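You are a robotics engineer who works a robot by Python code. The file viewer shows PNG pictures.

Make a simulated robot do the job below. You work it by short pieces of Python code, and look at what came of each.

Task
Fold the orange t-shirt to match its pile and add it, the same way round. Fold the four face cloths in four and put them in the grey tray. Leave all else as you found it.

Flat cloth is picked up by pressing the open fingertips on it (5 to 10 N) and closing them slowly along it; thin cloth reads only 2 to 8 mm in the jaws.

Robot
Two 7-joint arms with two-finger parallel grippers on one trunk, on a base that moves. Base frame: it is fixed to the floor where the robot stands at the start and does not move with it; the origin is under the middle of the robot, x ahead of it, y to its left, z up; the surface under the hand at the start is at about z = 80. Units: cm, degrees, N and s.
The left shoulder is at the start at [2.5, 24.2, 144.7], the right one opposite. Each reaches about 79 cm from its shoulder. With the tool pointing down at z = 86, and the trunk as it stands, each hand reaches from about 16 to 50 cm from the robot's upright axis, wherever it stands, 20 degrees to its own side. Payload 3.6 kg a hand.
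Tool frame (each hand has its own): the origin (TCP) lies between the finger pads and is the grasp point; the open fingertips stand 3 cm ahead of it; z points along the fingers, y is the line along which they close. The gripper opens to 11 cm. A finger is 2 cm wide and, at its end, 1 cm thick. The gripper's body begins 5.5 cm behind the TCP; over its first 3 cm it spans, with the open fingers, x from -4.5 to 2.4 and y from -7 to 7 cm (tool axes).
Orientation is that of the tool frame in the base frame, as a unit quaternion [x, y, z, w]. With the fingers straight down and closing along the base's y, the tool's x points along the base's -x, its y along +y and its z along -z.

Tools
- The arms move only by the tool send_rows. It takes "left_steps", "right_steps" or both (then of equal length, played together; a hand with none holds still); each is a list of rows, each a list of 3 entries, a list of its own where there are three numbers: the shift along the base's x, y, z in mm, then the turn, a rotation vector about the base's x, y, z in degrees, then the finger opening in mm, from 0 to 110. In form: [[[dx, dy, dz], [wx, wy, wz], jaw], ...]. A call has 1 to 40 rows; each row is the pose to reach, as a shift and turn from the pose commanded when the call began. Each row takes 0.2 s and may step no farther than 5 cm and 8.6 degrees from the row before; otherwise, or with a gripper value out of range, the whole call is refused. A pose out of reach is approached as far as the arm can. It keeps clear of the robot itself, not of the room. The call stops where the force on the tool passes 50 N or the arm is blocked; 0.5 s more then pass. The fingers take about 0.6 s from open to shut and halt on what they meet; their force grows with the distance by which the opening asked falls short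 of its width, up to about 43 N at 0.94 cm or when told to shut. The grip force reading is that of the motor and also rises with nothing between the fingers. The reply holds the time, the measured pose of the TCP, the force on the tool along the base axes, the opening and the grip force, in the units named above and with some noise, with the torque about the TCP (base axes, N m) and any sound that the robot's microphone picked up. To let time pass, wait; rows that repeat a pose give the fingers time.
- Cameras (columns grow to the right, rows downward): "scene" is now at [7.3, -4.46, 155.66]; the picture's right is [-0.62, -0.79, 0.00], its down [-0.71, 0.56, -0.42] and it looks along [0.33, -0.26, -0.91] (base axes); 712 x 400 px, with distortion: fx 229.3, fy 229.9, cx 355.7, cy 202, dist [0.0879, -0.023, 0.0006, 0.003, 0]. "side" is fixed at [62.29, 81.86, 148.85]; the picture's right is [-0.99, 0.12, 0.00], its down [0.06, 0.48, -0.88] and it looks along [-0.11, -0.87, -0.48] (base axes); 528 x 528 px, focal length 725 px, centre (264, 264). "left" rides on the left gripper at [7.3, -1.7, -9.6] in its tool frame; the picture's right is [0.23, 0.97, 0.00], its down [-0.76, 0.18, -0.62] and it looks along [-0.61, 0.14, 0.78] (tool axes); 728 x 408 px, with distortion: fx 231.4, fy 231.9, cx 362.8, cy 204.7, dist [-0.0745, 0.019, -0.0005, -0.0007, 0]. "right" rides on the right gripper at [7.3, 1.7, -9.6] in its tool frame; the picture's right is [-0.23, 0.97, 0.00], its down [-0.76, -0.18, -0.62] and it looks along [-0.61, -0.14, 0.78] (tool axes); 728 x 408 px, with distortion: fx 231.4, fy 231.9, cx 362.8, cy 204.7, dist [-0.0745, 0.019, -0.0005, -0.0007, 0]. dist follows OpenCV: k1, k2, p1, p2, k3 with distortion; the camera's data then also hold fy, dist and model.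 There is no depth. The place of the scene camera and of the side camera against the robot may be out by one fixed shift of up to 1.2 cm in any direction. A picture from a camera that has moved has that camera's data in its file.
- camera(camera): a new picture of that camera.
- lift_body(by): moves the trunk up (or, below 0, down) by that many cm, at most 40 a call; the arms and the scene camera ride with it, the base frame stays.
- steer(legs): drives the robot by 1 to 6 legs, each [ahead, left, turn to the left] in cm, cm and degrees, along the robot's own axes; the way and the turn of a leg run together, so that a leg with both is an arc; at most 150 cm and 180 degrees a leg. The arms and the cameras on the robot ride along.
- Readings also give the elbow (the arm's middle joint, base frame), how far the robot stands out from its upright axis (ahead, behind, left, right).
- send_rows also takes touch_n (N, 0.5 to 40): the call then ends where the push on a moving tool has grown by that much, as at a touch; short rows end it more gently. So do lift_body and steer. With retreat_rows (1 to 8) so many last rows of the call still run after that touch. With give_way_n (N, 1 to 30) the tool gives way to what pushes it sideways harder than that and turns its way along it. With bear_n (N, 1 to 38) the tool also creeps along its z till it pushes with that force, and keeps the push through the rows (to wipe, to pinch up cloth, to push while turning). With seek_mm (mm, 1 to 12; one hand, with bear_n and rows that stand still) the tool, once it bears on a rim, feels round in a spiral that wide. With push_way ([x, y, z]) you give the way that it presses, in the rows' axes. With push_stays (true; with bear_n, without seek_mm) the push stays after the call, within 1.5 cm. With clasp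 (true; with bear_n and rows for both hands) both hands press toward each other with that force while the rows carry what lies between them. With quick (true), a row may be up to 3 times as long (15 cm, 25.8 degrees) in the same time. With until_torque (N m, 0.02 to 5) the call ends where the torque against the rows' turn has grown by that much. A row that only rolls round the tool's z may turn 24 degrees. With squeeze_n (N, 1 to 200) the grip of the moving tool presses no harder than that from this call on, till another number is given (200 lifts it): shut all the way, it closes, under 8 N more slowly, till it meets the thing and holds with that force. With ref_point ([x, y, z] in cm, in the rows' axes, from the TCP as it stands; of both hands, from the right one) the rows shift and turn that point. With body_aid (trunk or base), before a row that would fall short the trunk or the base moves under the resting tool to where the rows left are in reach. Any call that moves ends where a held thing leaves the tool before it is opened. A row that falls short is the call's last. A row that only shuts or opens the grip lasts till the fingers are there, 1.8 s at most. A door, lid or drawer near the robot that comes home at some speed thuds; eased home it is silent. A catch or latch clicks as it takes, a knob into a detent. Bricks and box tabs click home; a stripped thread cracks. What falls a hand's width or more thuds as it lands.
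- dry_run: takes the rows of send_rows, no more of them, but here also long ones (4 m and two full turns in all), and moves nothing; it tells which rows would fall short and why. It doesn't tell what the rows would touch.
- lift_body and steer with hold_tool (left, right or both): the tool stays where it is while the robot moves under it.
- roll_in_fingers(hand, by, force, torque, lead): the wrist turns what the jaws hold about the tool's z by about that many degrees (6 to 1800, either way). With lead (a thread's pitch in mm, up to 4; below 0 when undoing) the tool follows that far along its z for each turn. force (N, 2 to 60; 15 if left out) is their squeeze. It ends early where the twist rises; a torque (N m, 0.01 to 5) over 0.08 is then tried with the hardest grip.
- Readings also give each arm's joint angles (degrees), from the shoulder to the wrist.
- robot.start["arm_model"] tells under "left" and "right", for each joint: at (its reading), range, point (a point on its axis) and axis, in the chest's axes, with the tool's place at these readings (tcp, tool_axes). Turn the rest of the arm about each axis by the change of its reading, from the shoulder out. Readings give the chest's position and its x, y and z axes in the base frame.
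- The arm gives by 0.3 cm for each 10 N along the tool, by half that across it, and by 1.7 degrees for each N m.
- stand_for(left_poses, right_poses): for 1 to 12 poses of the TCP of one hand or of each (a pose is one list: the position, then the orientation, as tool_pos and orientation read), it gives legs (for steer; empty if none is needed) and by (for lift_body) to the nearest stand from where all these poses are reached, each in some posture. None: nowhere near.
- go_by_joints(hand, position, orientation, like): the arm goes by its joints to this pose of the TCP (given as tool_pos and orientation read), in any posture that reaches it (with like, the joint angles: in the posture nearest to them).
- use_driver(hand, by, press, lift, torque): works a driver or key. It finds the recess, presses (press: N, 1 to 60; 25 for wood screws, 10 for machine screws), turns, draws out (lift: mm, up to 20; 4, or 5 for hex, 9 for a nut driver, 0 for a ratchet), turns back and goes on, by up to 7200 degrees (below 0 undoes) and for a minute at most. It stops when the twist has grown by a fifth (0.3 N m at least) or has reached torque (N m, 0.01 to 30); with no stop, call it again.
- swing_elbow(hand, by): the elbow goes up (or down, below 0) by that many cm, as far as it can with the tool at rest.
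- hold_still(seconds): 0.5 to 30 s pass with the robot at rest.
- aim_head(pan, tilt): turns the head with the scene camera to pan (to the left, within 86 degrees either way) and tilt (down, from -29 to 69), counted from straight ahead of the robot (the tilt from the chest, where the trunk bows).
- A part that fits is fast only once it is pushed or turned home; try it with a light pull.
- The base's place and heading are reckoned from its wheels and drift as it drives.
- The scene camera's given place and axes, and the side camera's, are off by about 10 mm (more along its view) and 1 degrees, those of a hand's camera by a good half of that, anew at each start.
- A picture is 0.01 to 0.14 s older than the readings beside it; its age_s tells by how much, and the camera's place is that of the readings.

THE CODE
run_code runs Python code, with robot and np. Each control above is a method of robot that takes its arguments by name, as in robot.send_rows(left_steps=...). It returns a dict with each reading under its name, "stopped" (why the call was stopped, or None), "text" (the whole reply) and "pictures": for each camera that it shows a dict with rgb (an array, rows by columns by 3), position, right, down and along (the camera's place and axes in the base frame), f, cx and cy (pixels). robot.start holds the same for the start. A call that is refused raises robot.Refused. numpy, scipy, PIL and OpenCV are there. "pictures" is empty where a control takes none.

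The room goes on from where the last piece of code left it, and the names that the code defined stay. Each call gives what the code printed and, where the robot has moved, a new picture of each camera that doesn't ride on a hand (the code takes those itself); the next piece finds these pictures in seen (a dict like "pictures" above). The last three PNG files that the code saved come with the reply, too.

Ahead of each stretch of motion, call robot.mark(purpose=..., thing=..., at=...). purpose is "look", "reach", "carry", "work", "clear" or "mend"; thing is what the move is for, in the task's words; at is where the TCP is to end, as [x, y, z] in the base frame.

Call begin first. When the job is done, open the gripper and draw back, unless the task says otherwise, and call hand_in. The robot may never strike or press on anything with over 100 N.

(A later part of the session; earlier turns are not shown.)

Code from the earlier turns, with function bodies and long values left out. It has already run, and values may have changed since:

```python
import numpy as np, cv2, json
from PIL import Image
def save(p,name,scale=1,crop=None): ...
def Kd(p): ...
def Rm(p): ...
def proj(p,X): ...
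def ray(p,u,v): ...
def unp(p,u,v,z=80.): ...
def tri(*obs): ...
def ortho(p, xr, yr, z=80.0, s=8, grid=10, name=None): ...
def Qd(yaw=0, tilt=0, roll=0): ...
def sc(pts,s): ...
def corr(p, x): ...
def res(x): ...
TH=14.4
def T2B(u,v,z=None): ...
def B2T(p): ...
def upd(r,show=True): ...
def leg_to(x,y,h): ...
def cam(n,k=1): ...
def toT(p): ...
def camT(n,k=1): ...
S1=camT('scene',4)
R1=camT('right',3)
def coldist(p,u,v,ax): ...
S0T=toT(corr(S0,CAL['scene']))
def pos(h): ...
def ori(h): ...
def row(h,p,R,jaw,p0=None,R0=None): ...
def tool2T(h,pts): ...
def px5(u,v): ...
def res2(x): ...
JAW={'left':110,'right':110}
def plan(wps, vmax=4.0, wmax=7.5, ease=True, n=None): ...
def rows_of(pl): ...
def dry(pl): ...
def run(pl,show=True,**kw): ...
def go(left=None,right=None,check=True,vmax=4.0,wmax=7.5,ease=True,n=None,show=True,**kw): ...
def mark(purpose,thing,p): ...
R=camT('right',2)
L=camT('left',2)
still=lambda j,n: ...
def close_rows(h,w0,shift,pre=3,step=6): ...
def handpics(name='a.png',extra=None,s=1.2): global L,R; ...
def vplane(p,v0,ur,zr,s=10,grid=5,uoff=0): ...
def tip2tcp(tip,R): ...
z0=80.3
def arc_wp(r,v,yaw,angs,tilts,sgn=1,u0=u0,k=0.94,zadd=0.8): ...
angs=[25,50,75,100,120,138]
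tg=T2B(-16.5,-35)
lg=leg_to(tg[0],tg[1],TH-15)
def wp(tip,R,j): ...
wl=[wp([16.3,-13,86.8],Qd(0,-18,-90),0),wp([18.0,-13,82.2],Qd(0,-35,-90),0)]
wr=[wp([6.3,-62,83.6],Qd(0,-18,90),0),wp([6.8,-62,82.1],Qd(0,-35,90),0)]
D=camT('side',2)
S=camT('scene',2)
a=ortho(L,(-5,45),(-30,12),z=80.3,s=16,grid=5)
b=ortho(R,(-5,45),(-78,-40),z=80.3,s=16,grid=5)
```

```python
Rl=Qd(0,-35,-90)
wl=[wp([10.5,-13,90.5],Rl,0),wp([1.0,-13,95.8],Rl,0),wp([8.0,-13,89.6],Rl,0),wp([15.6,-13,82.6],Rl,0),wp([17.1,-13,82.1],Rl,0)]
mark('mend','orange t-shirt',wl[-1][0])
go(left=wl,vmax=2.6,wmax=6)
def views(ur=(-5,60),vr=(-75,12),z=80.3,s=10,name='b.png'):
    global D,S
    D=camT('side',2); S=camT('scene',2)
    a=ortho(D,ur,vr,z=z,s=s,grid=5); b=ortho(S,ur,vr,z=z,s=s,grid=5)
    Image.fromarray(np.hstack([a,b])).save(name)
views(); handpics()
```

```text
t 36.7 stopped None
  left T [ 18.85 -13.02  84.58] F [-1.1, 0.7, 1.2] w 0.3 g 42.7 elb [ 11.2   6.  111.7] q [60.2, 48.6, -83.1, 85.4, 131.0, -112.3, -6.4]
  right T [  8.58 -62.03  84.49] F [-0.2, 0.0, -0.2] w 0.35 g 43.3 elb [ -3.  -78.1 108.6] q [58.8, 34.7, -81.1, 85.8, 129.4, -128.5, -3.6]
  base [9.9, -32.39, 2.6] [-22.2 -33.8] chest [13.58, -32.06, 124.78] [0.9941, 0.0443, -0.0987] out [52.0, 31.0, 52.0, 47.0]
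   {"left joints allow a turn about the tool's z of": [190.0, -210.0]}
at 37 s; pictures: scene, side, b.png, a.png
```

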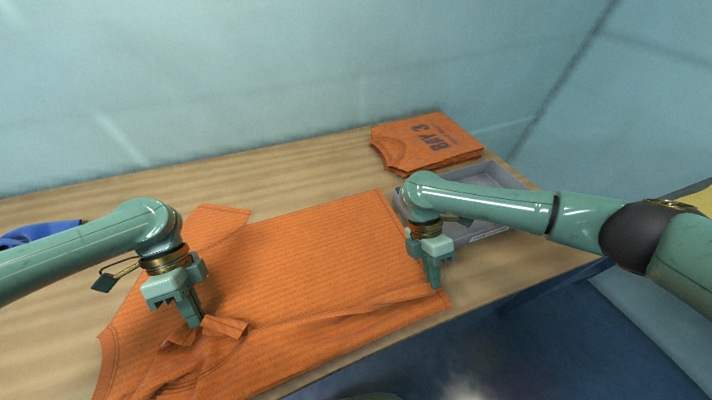

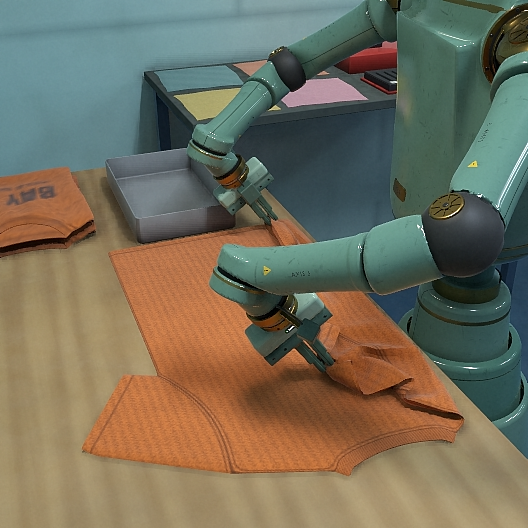

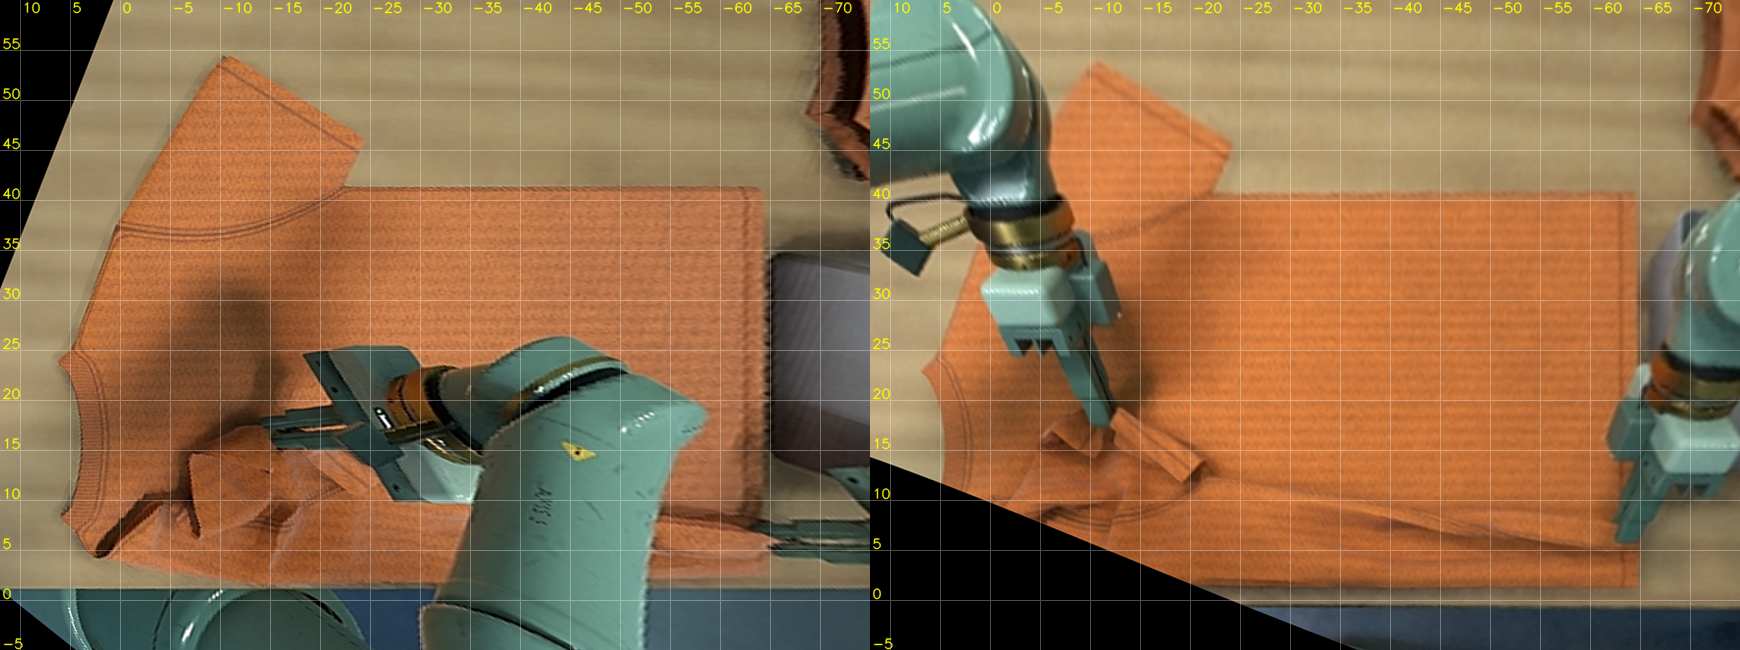

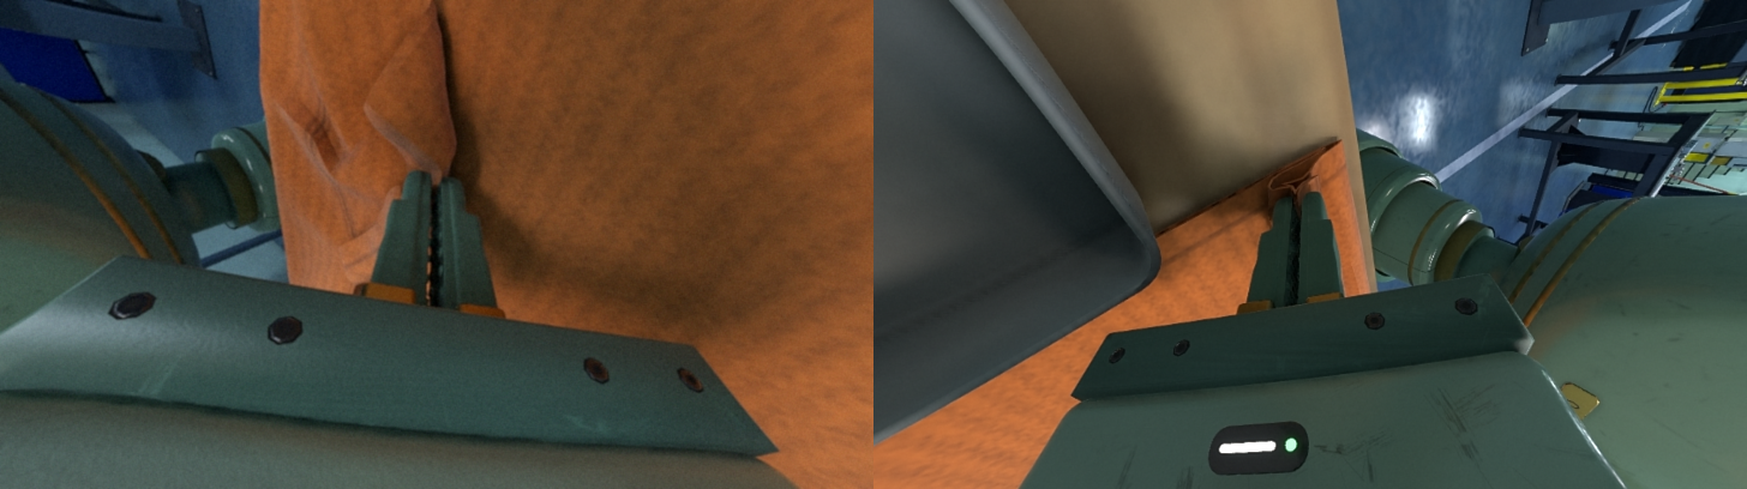

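```python
save(D,'a.png',7,(290,300,490,460))
save(S,'b.png',7,(80,290,280,400))
save(L,'c.png',3,(150,0,520,260))
```

```text
at 37 s; pictures: a.png, b.png, c.png
```

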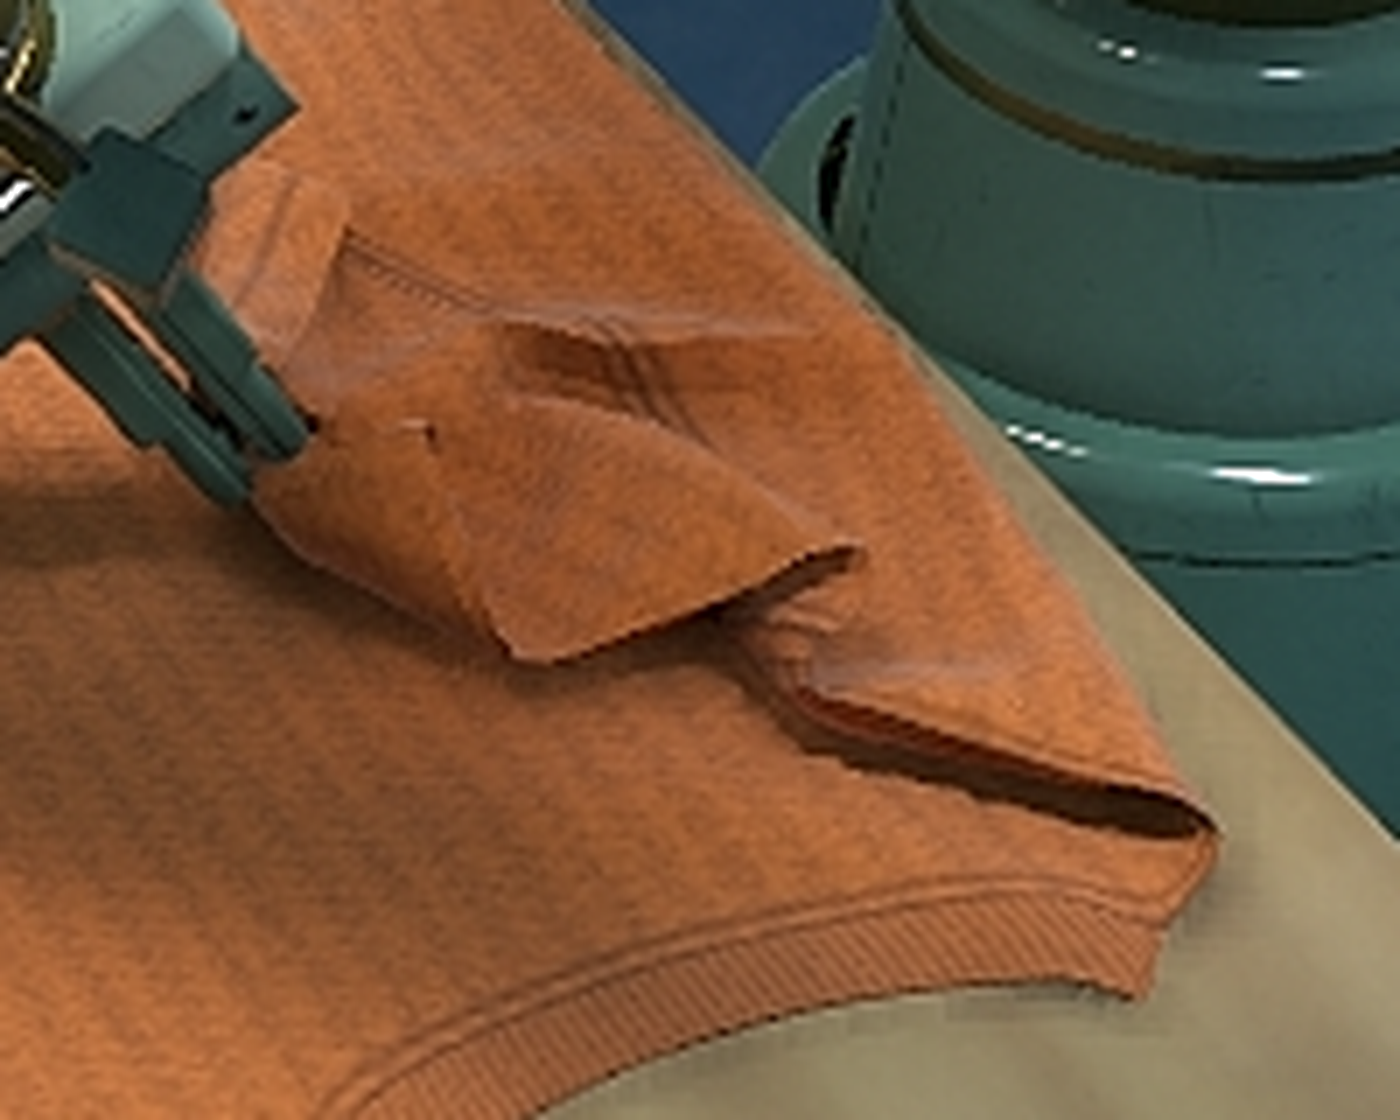

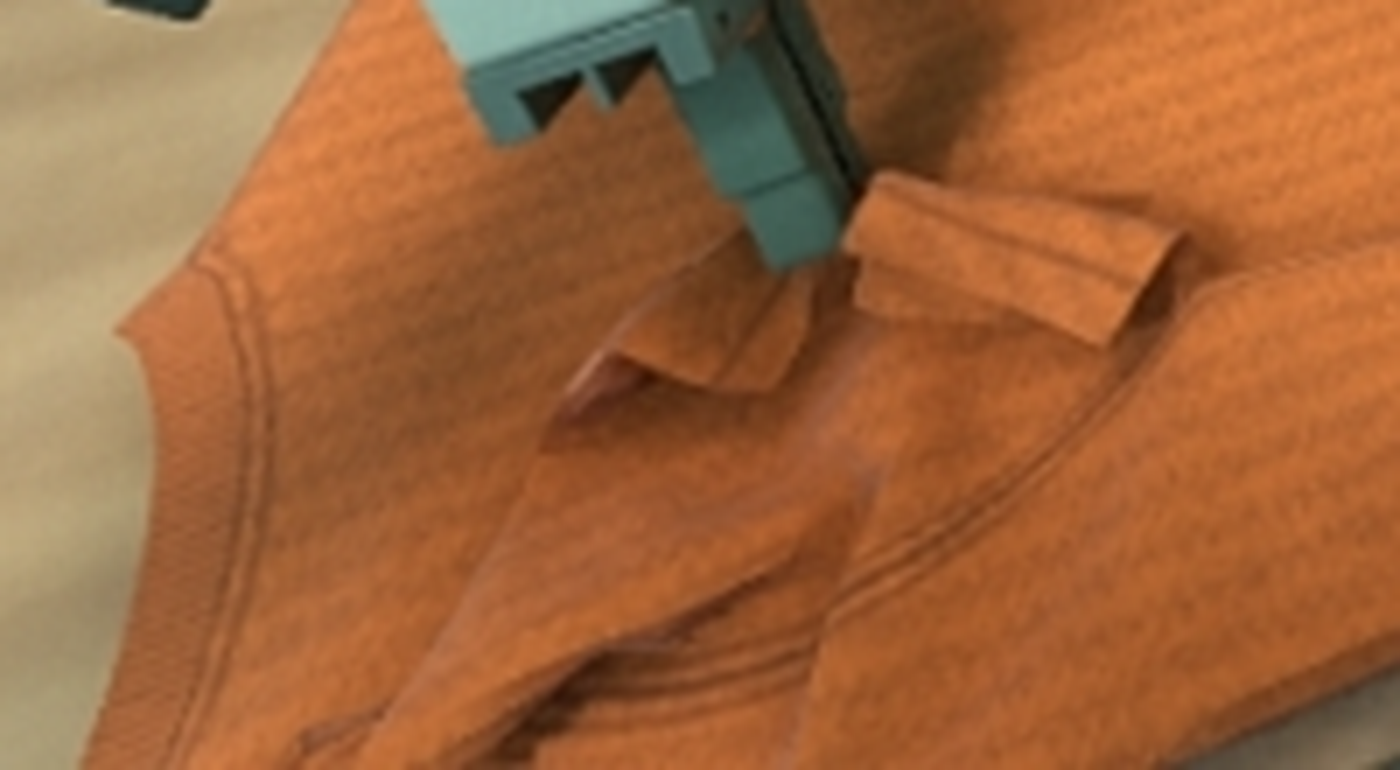

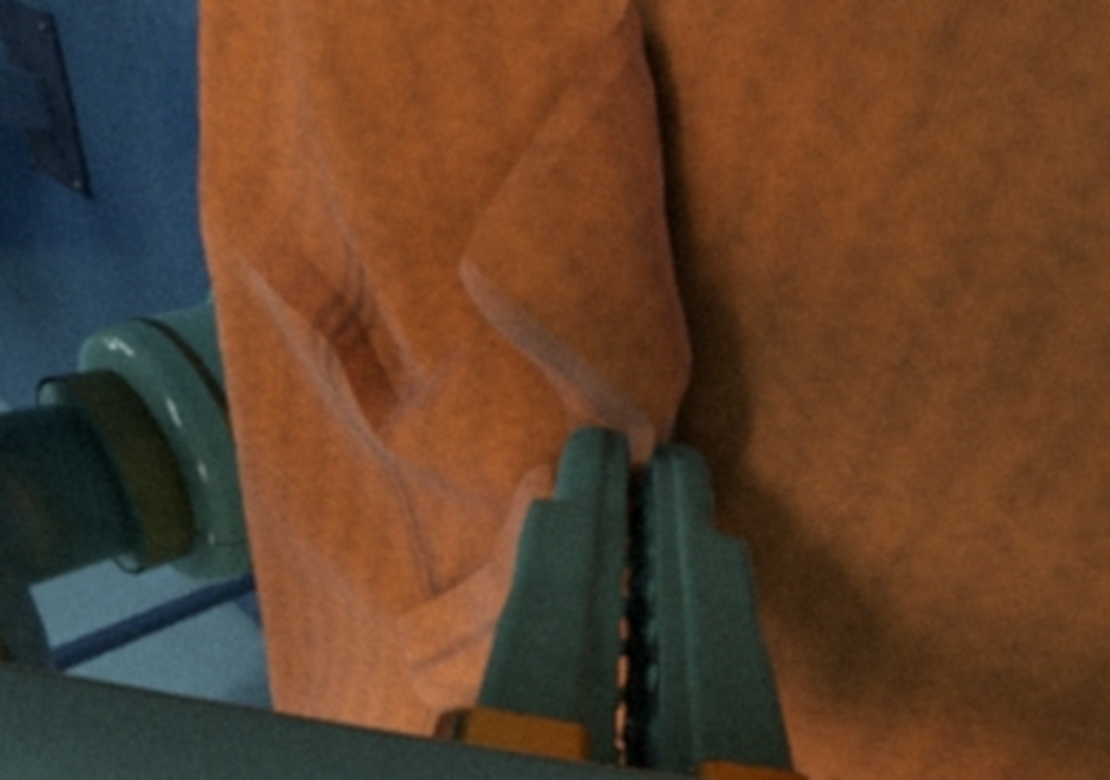

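```python
wl=[wp([19.2,-12.8,86.5],Rl,0),wp([20.8,-12.8,82.3],Rl,0)]
mark('mend','orange t-shirt',wl[-1][0])
go(left=wl,vmax=2.0,wmax=6)
views(); save(D,'a.png',5,(250,200,490,460))
```

```text
t 38.9 stopped None
  left T [ 22.53 -12.81  84.7 ] F [-1.0, 0.2, 1.3] w 0.3 g 42.4 elb [ 12.6   3.9 111.6] q [62.7, 44.2, -82.7, 74.9, 133.6, -116.4, -10.0]
  right T [  8.58 -62.03  84.49] F [-0.2, 0.1, -0.2] w 0.35 g 43.0 elb [ -3.  -78.1 108.6] q [58.8, 34.8, -81.1, 85.8, 129.4, -128.5, -3.6]
  base [9.9, -32.39, 2.6] [-22.2 -33.8] chest [13.59, -32.06, 124.78] [0.9941, 0.0442, -0.0987] out [56.0, 31.0, 51.0, 47.0]
   {"left joints allow a turn about the tool's z of": [190.0, -210.0]}
at 39 s; pictures: scene, side, b.png, a.png
```

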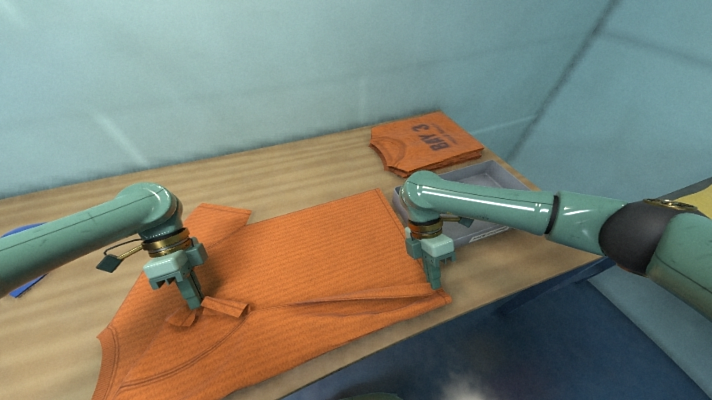

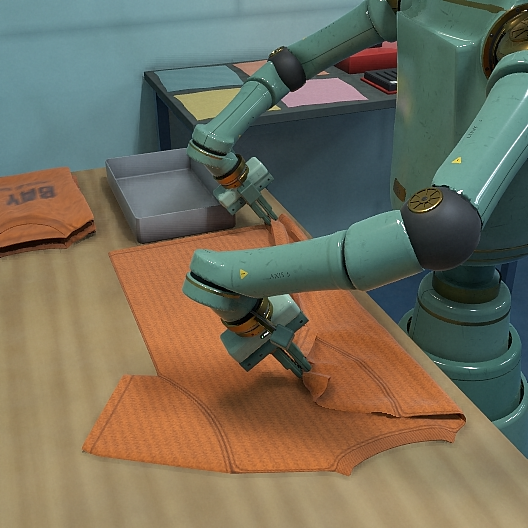

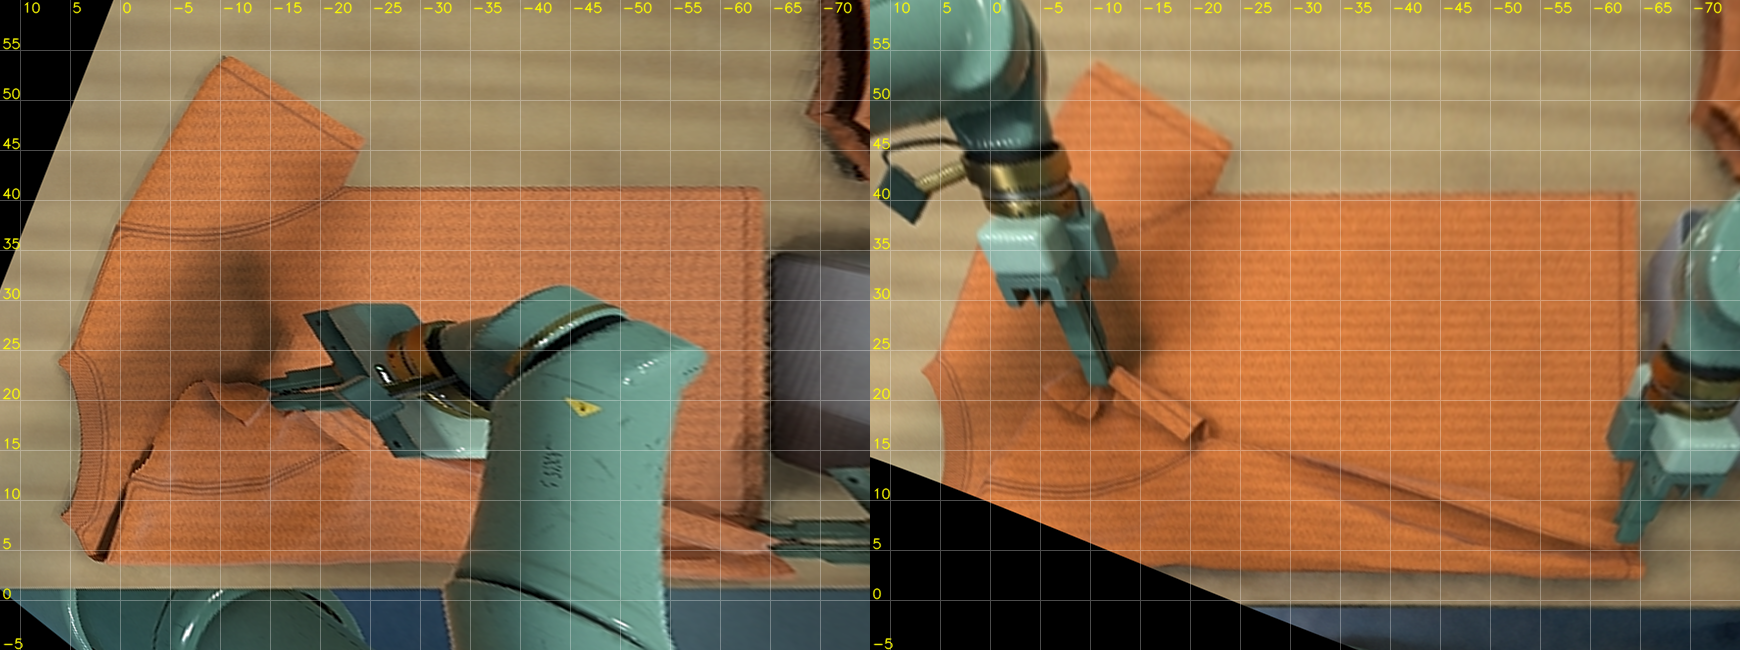

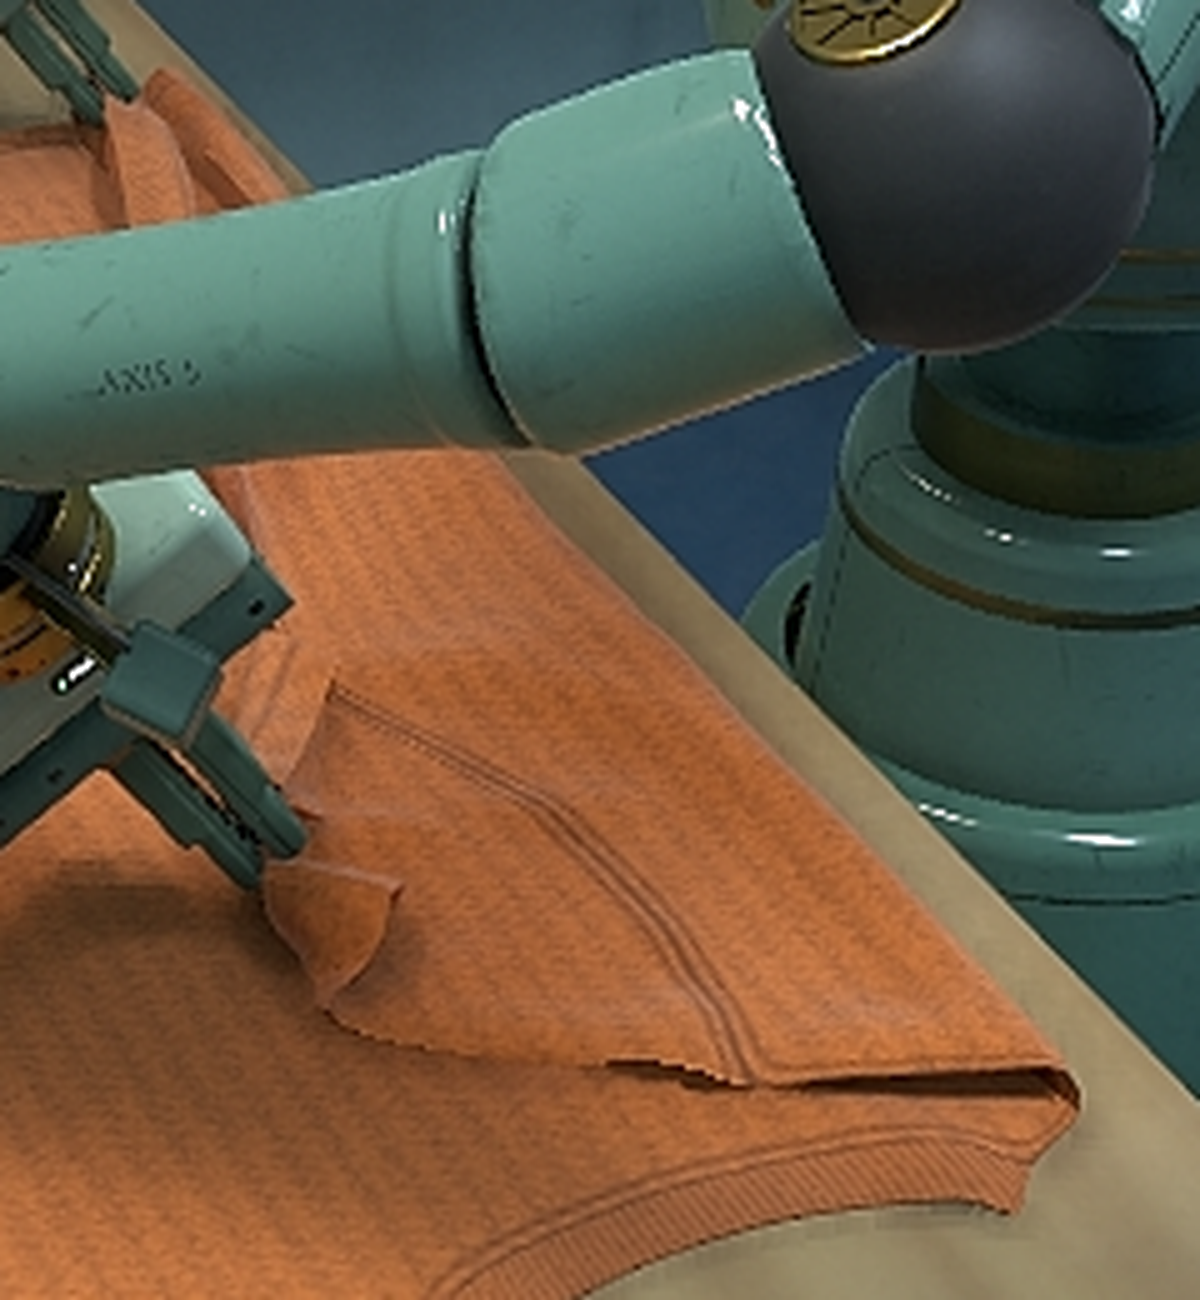

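```python
Rr=Qd(0,-35,90)
mark('work','orange t-shirt',wp([9.5,-62,82.1],Rr,0)[0])
go(right=[wp([9.5,-62,82.1],Rr,0)],n=4,show=False)
mark('clear','orange t-shirt',[29,-13,90])
JAW['left']=JAW['right']=22
pl={'left':[wp([20.8,-12.8,82.3],Rl,22)]*2+[wp(p,Rl,22) for p in([22,-12.8,82.2],[24,-12.8,82.2],[26,-12.8,82.6],[27.5,-12.8,84.5],[28.5,-12.8,87.5])],
    'right':[wp([9.5,-62,82.1],Rr,22)]*2+[wp(p,Rr,22) for p in([10.7,-62,82.1],[12.7,-61.8,82.1],[14.7,-61.6,82.6],[16.2,-61.3,84.5],[17.2,-61,87.5])]}
print(dry(pl)); run(pl)
views(); handpics()
```

```text
every row is in reach
t 42.2 stopped None
  left T [ 30.26 -12.82  89.92] F [-0.8, 0.8, 1.4] w 2.21 g 0.0 elb [ 16.1  -1.  114.3] q [72.5, 35.3, -83.2, 54.0, 143.7, -130.6, -11.8]
  right T [ 18.88 -60.96  89.97] F [-0.4, 0.0, -0.4] w 2.25 g 0.0 elb [  3.9 -72.1 112.7] q [71.8, 20.4, -83.2, 60.6, 141.2, -138.5, -7.3]
  base [9.89, -32.39, 2.6] [-22.2 -33.8] chest [13.59, -32.06, 124.78] [0.9941, 0.0442, -0.0988] out [64.0, 31.0, 46.0, 39.0]
   {"left joints allow a turn about the tool's z of": [180.0, -200.0], "right joints allow a turn about the tool's z of": [210.0, -180.0]}
at 42 s; pictures: scene, side, b.png, a.png
```

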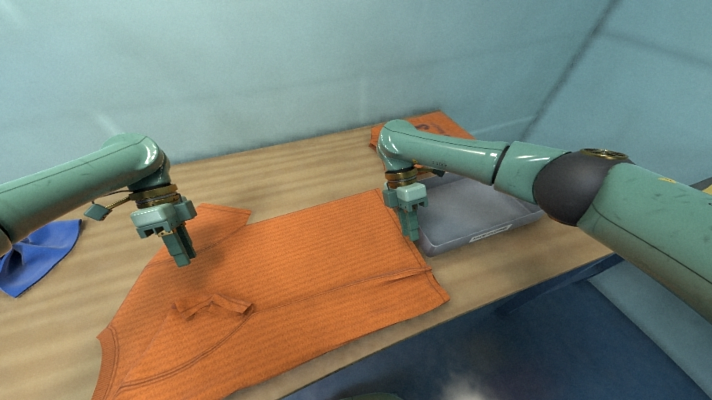

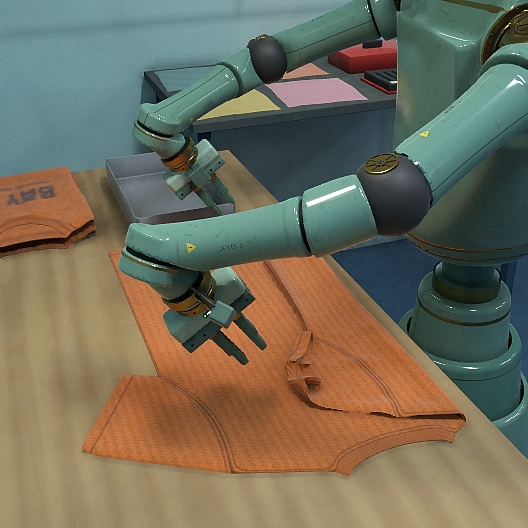

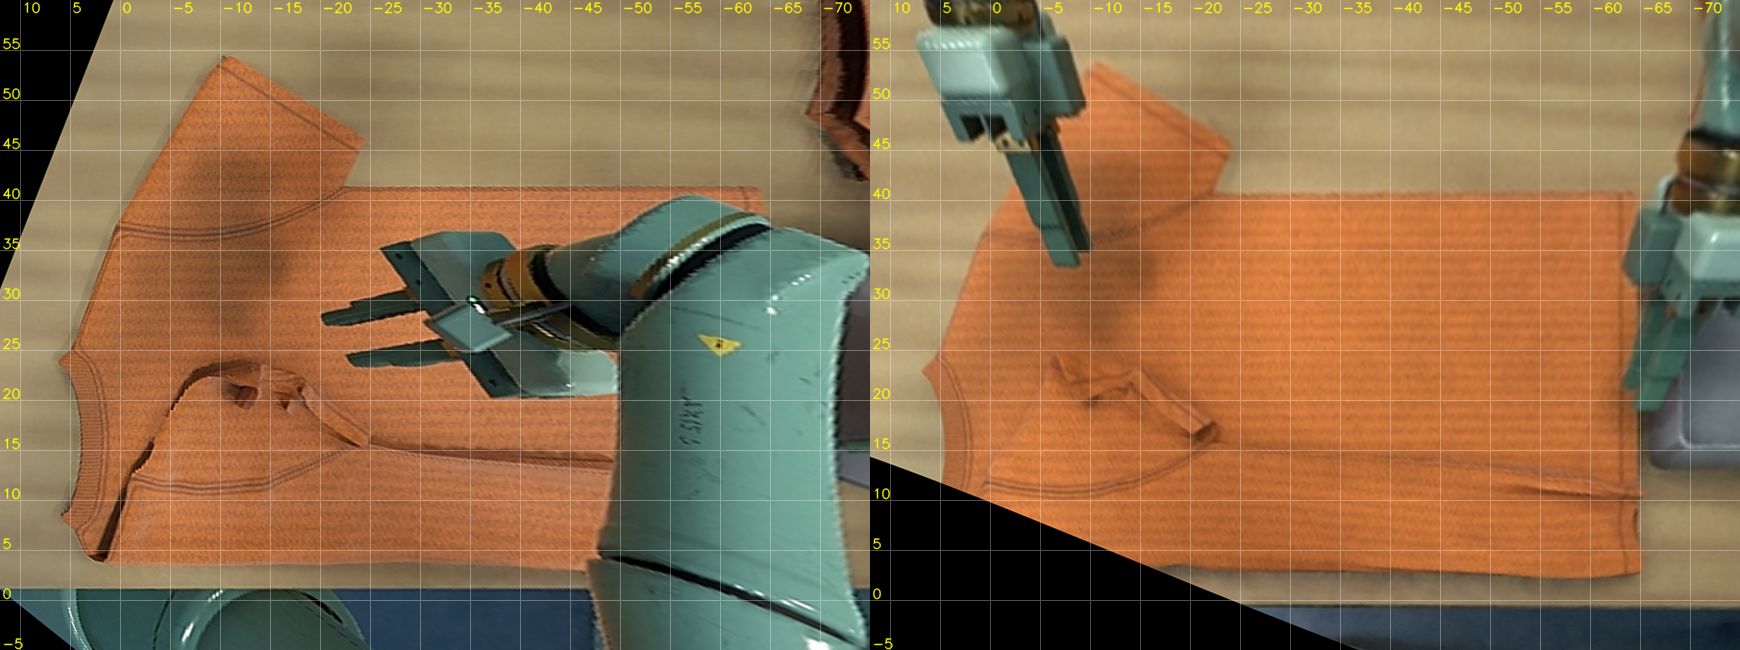

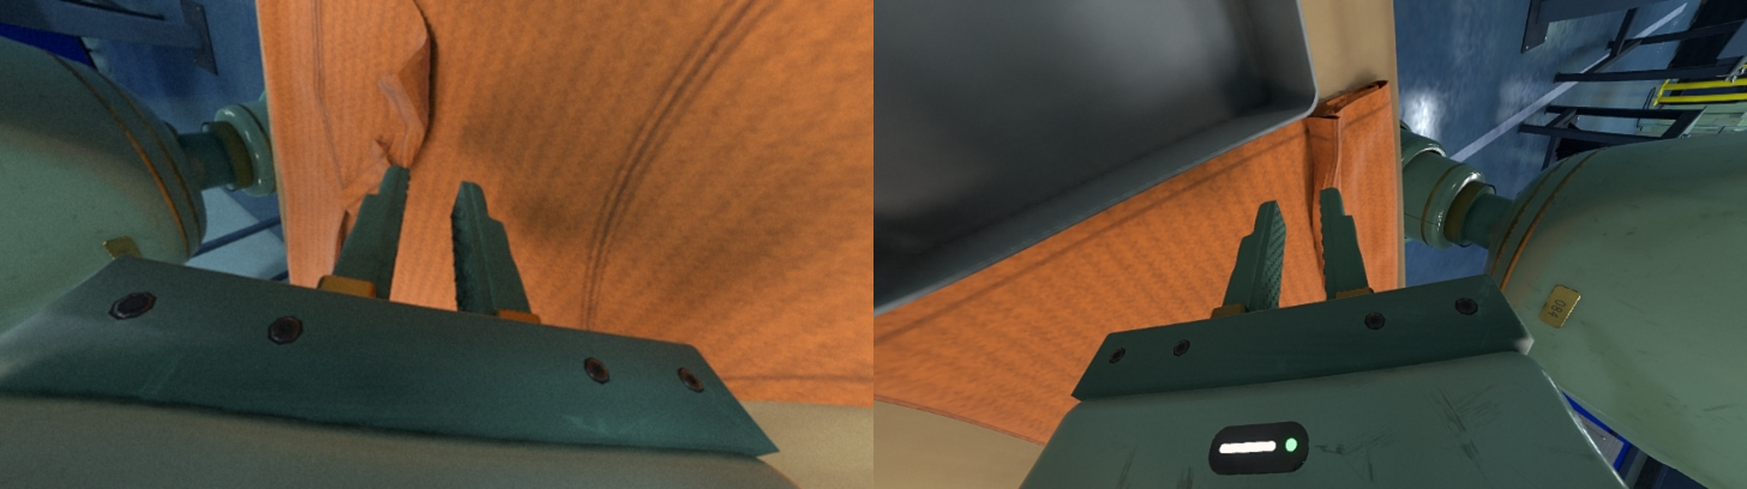

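```python
save(D,'a.png',10,(250,310,370,430))
save(S,'b.png',9,(150,270,280,340))
save(R,'c.png',6,(330,50,470,190))
```

```text
at 42 s; pictures: a.png, b.png, c.png
```

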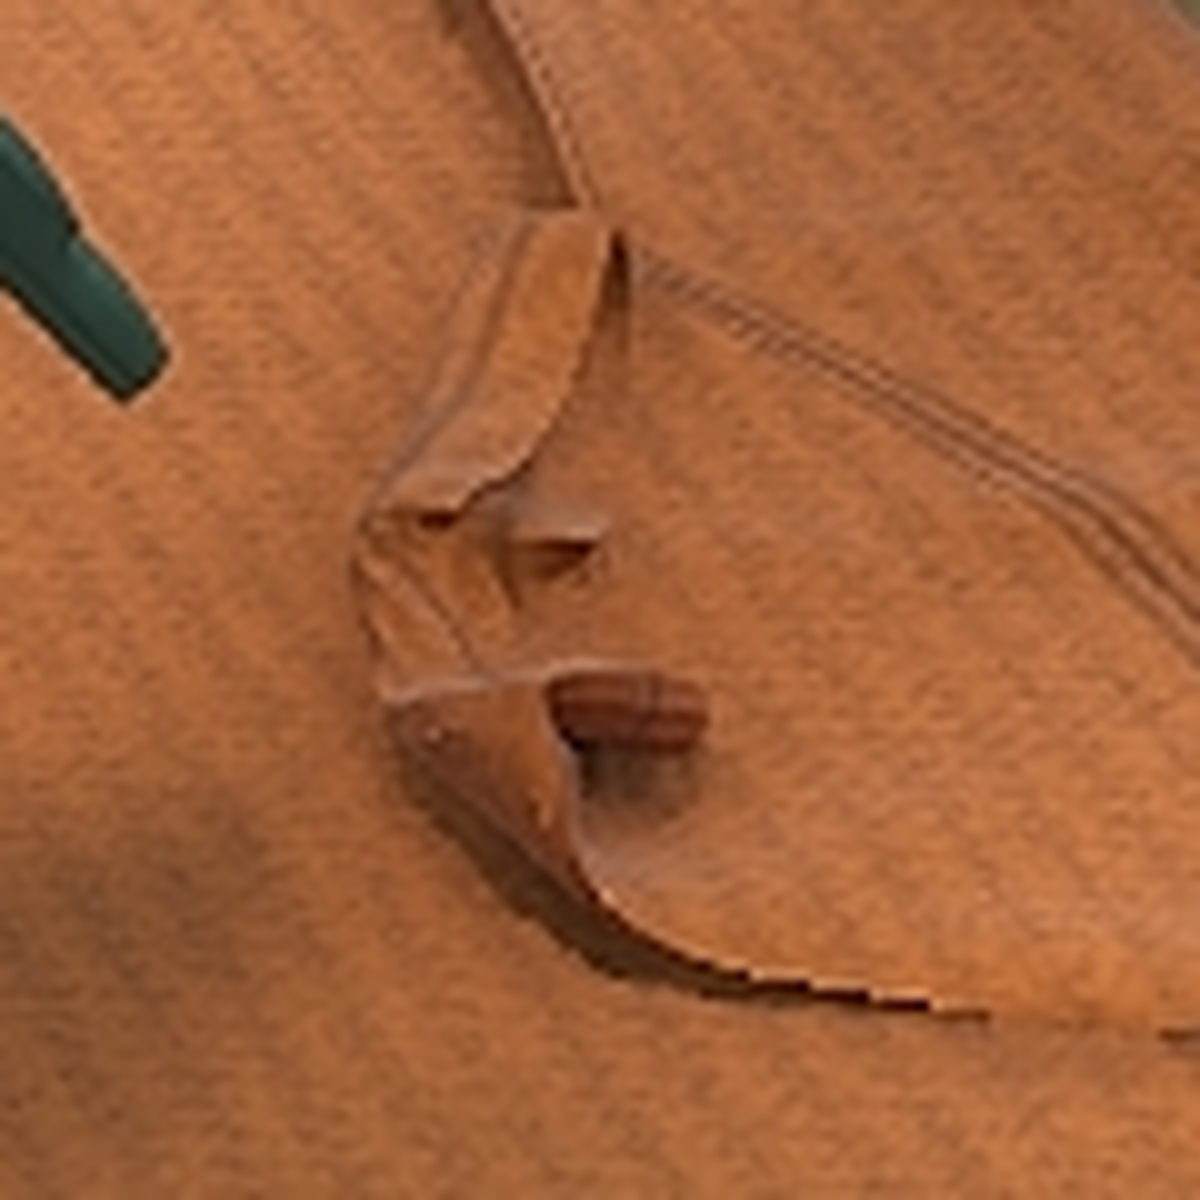

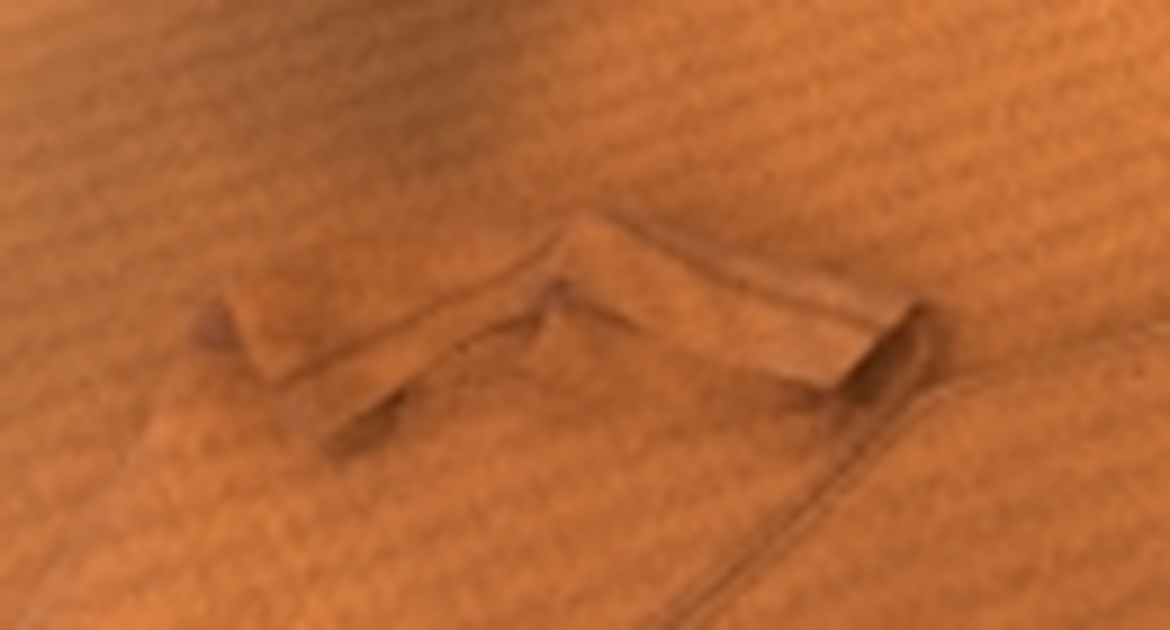

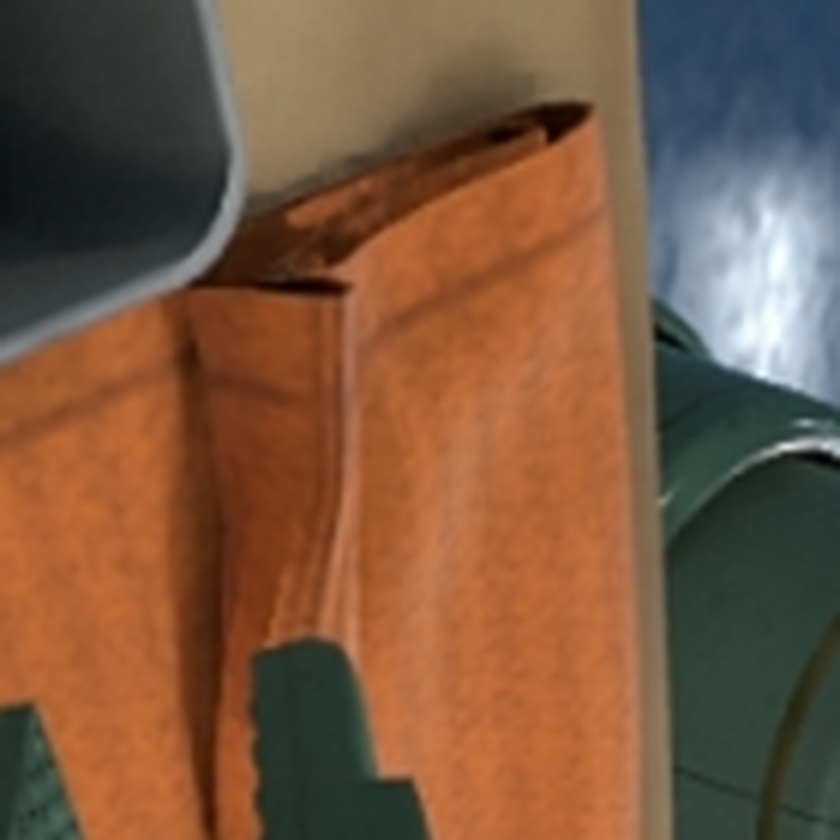

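```python
def bright(p,g=0.6):
    q=dict(p); q['rgb']=(255*(p['rgb']/255.)**g).astype(np.uint8); return q
save(bright(S1),'a.png',5,(440,230,712,400))
save(bright(R1),'b.png',2)
S0b=bright(S0T); save(S0b,'c.png',5,(380,0,680,180))
```

```text
at 42 s; pictures: a.png, b.png, c.png
```

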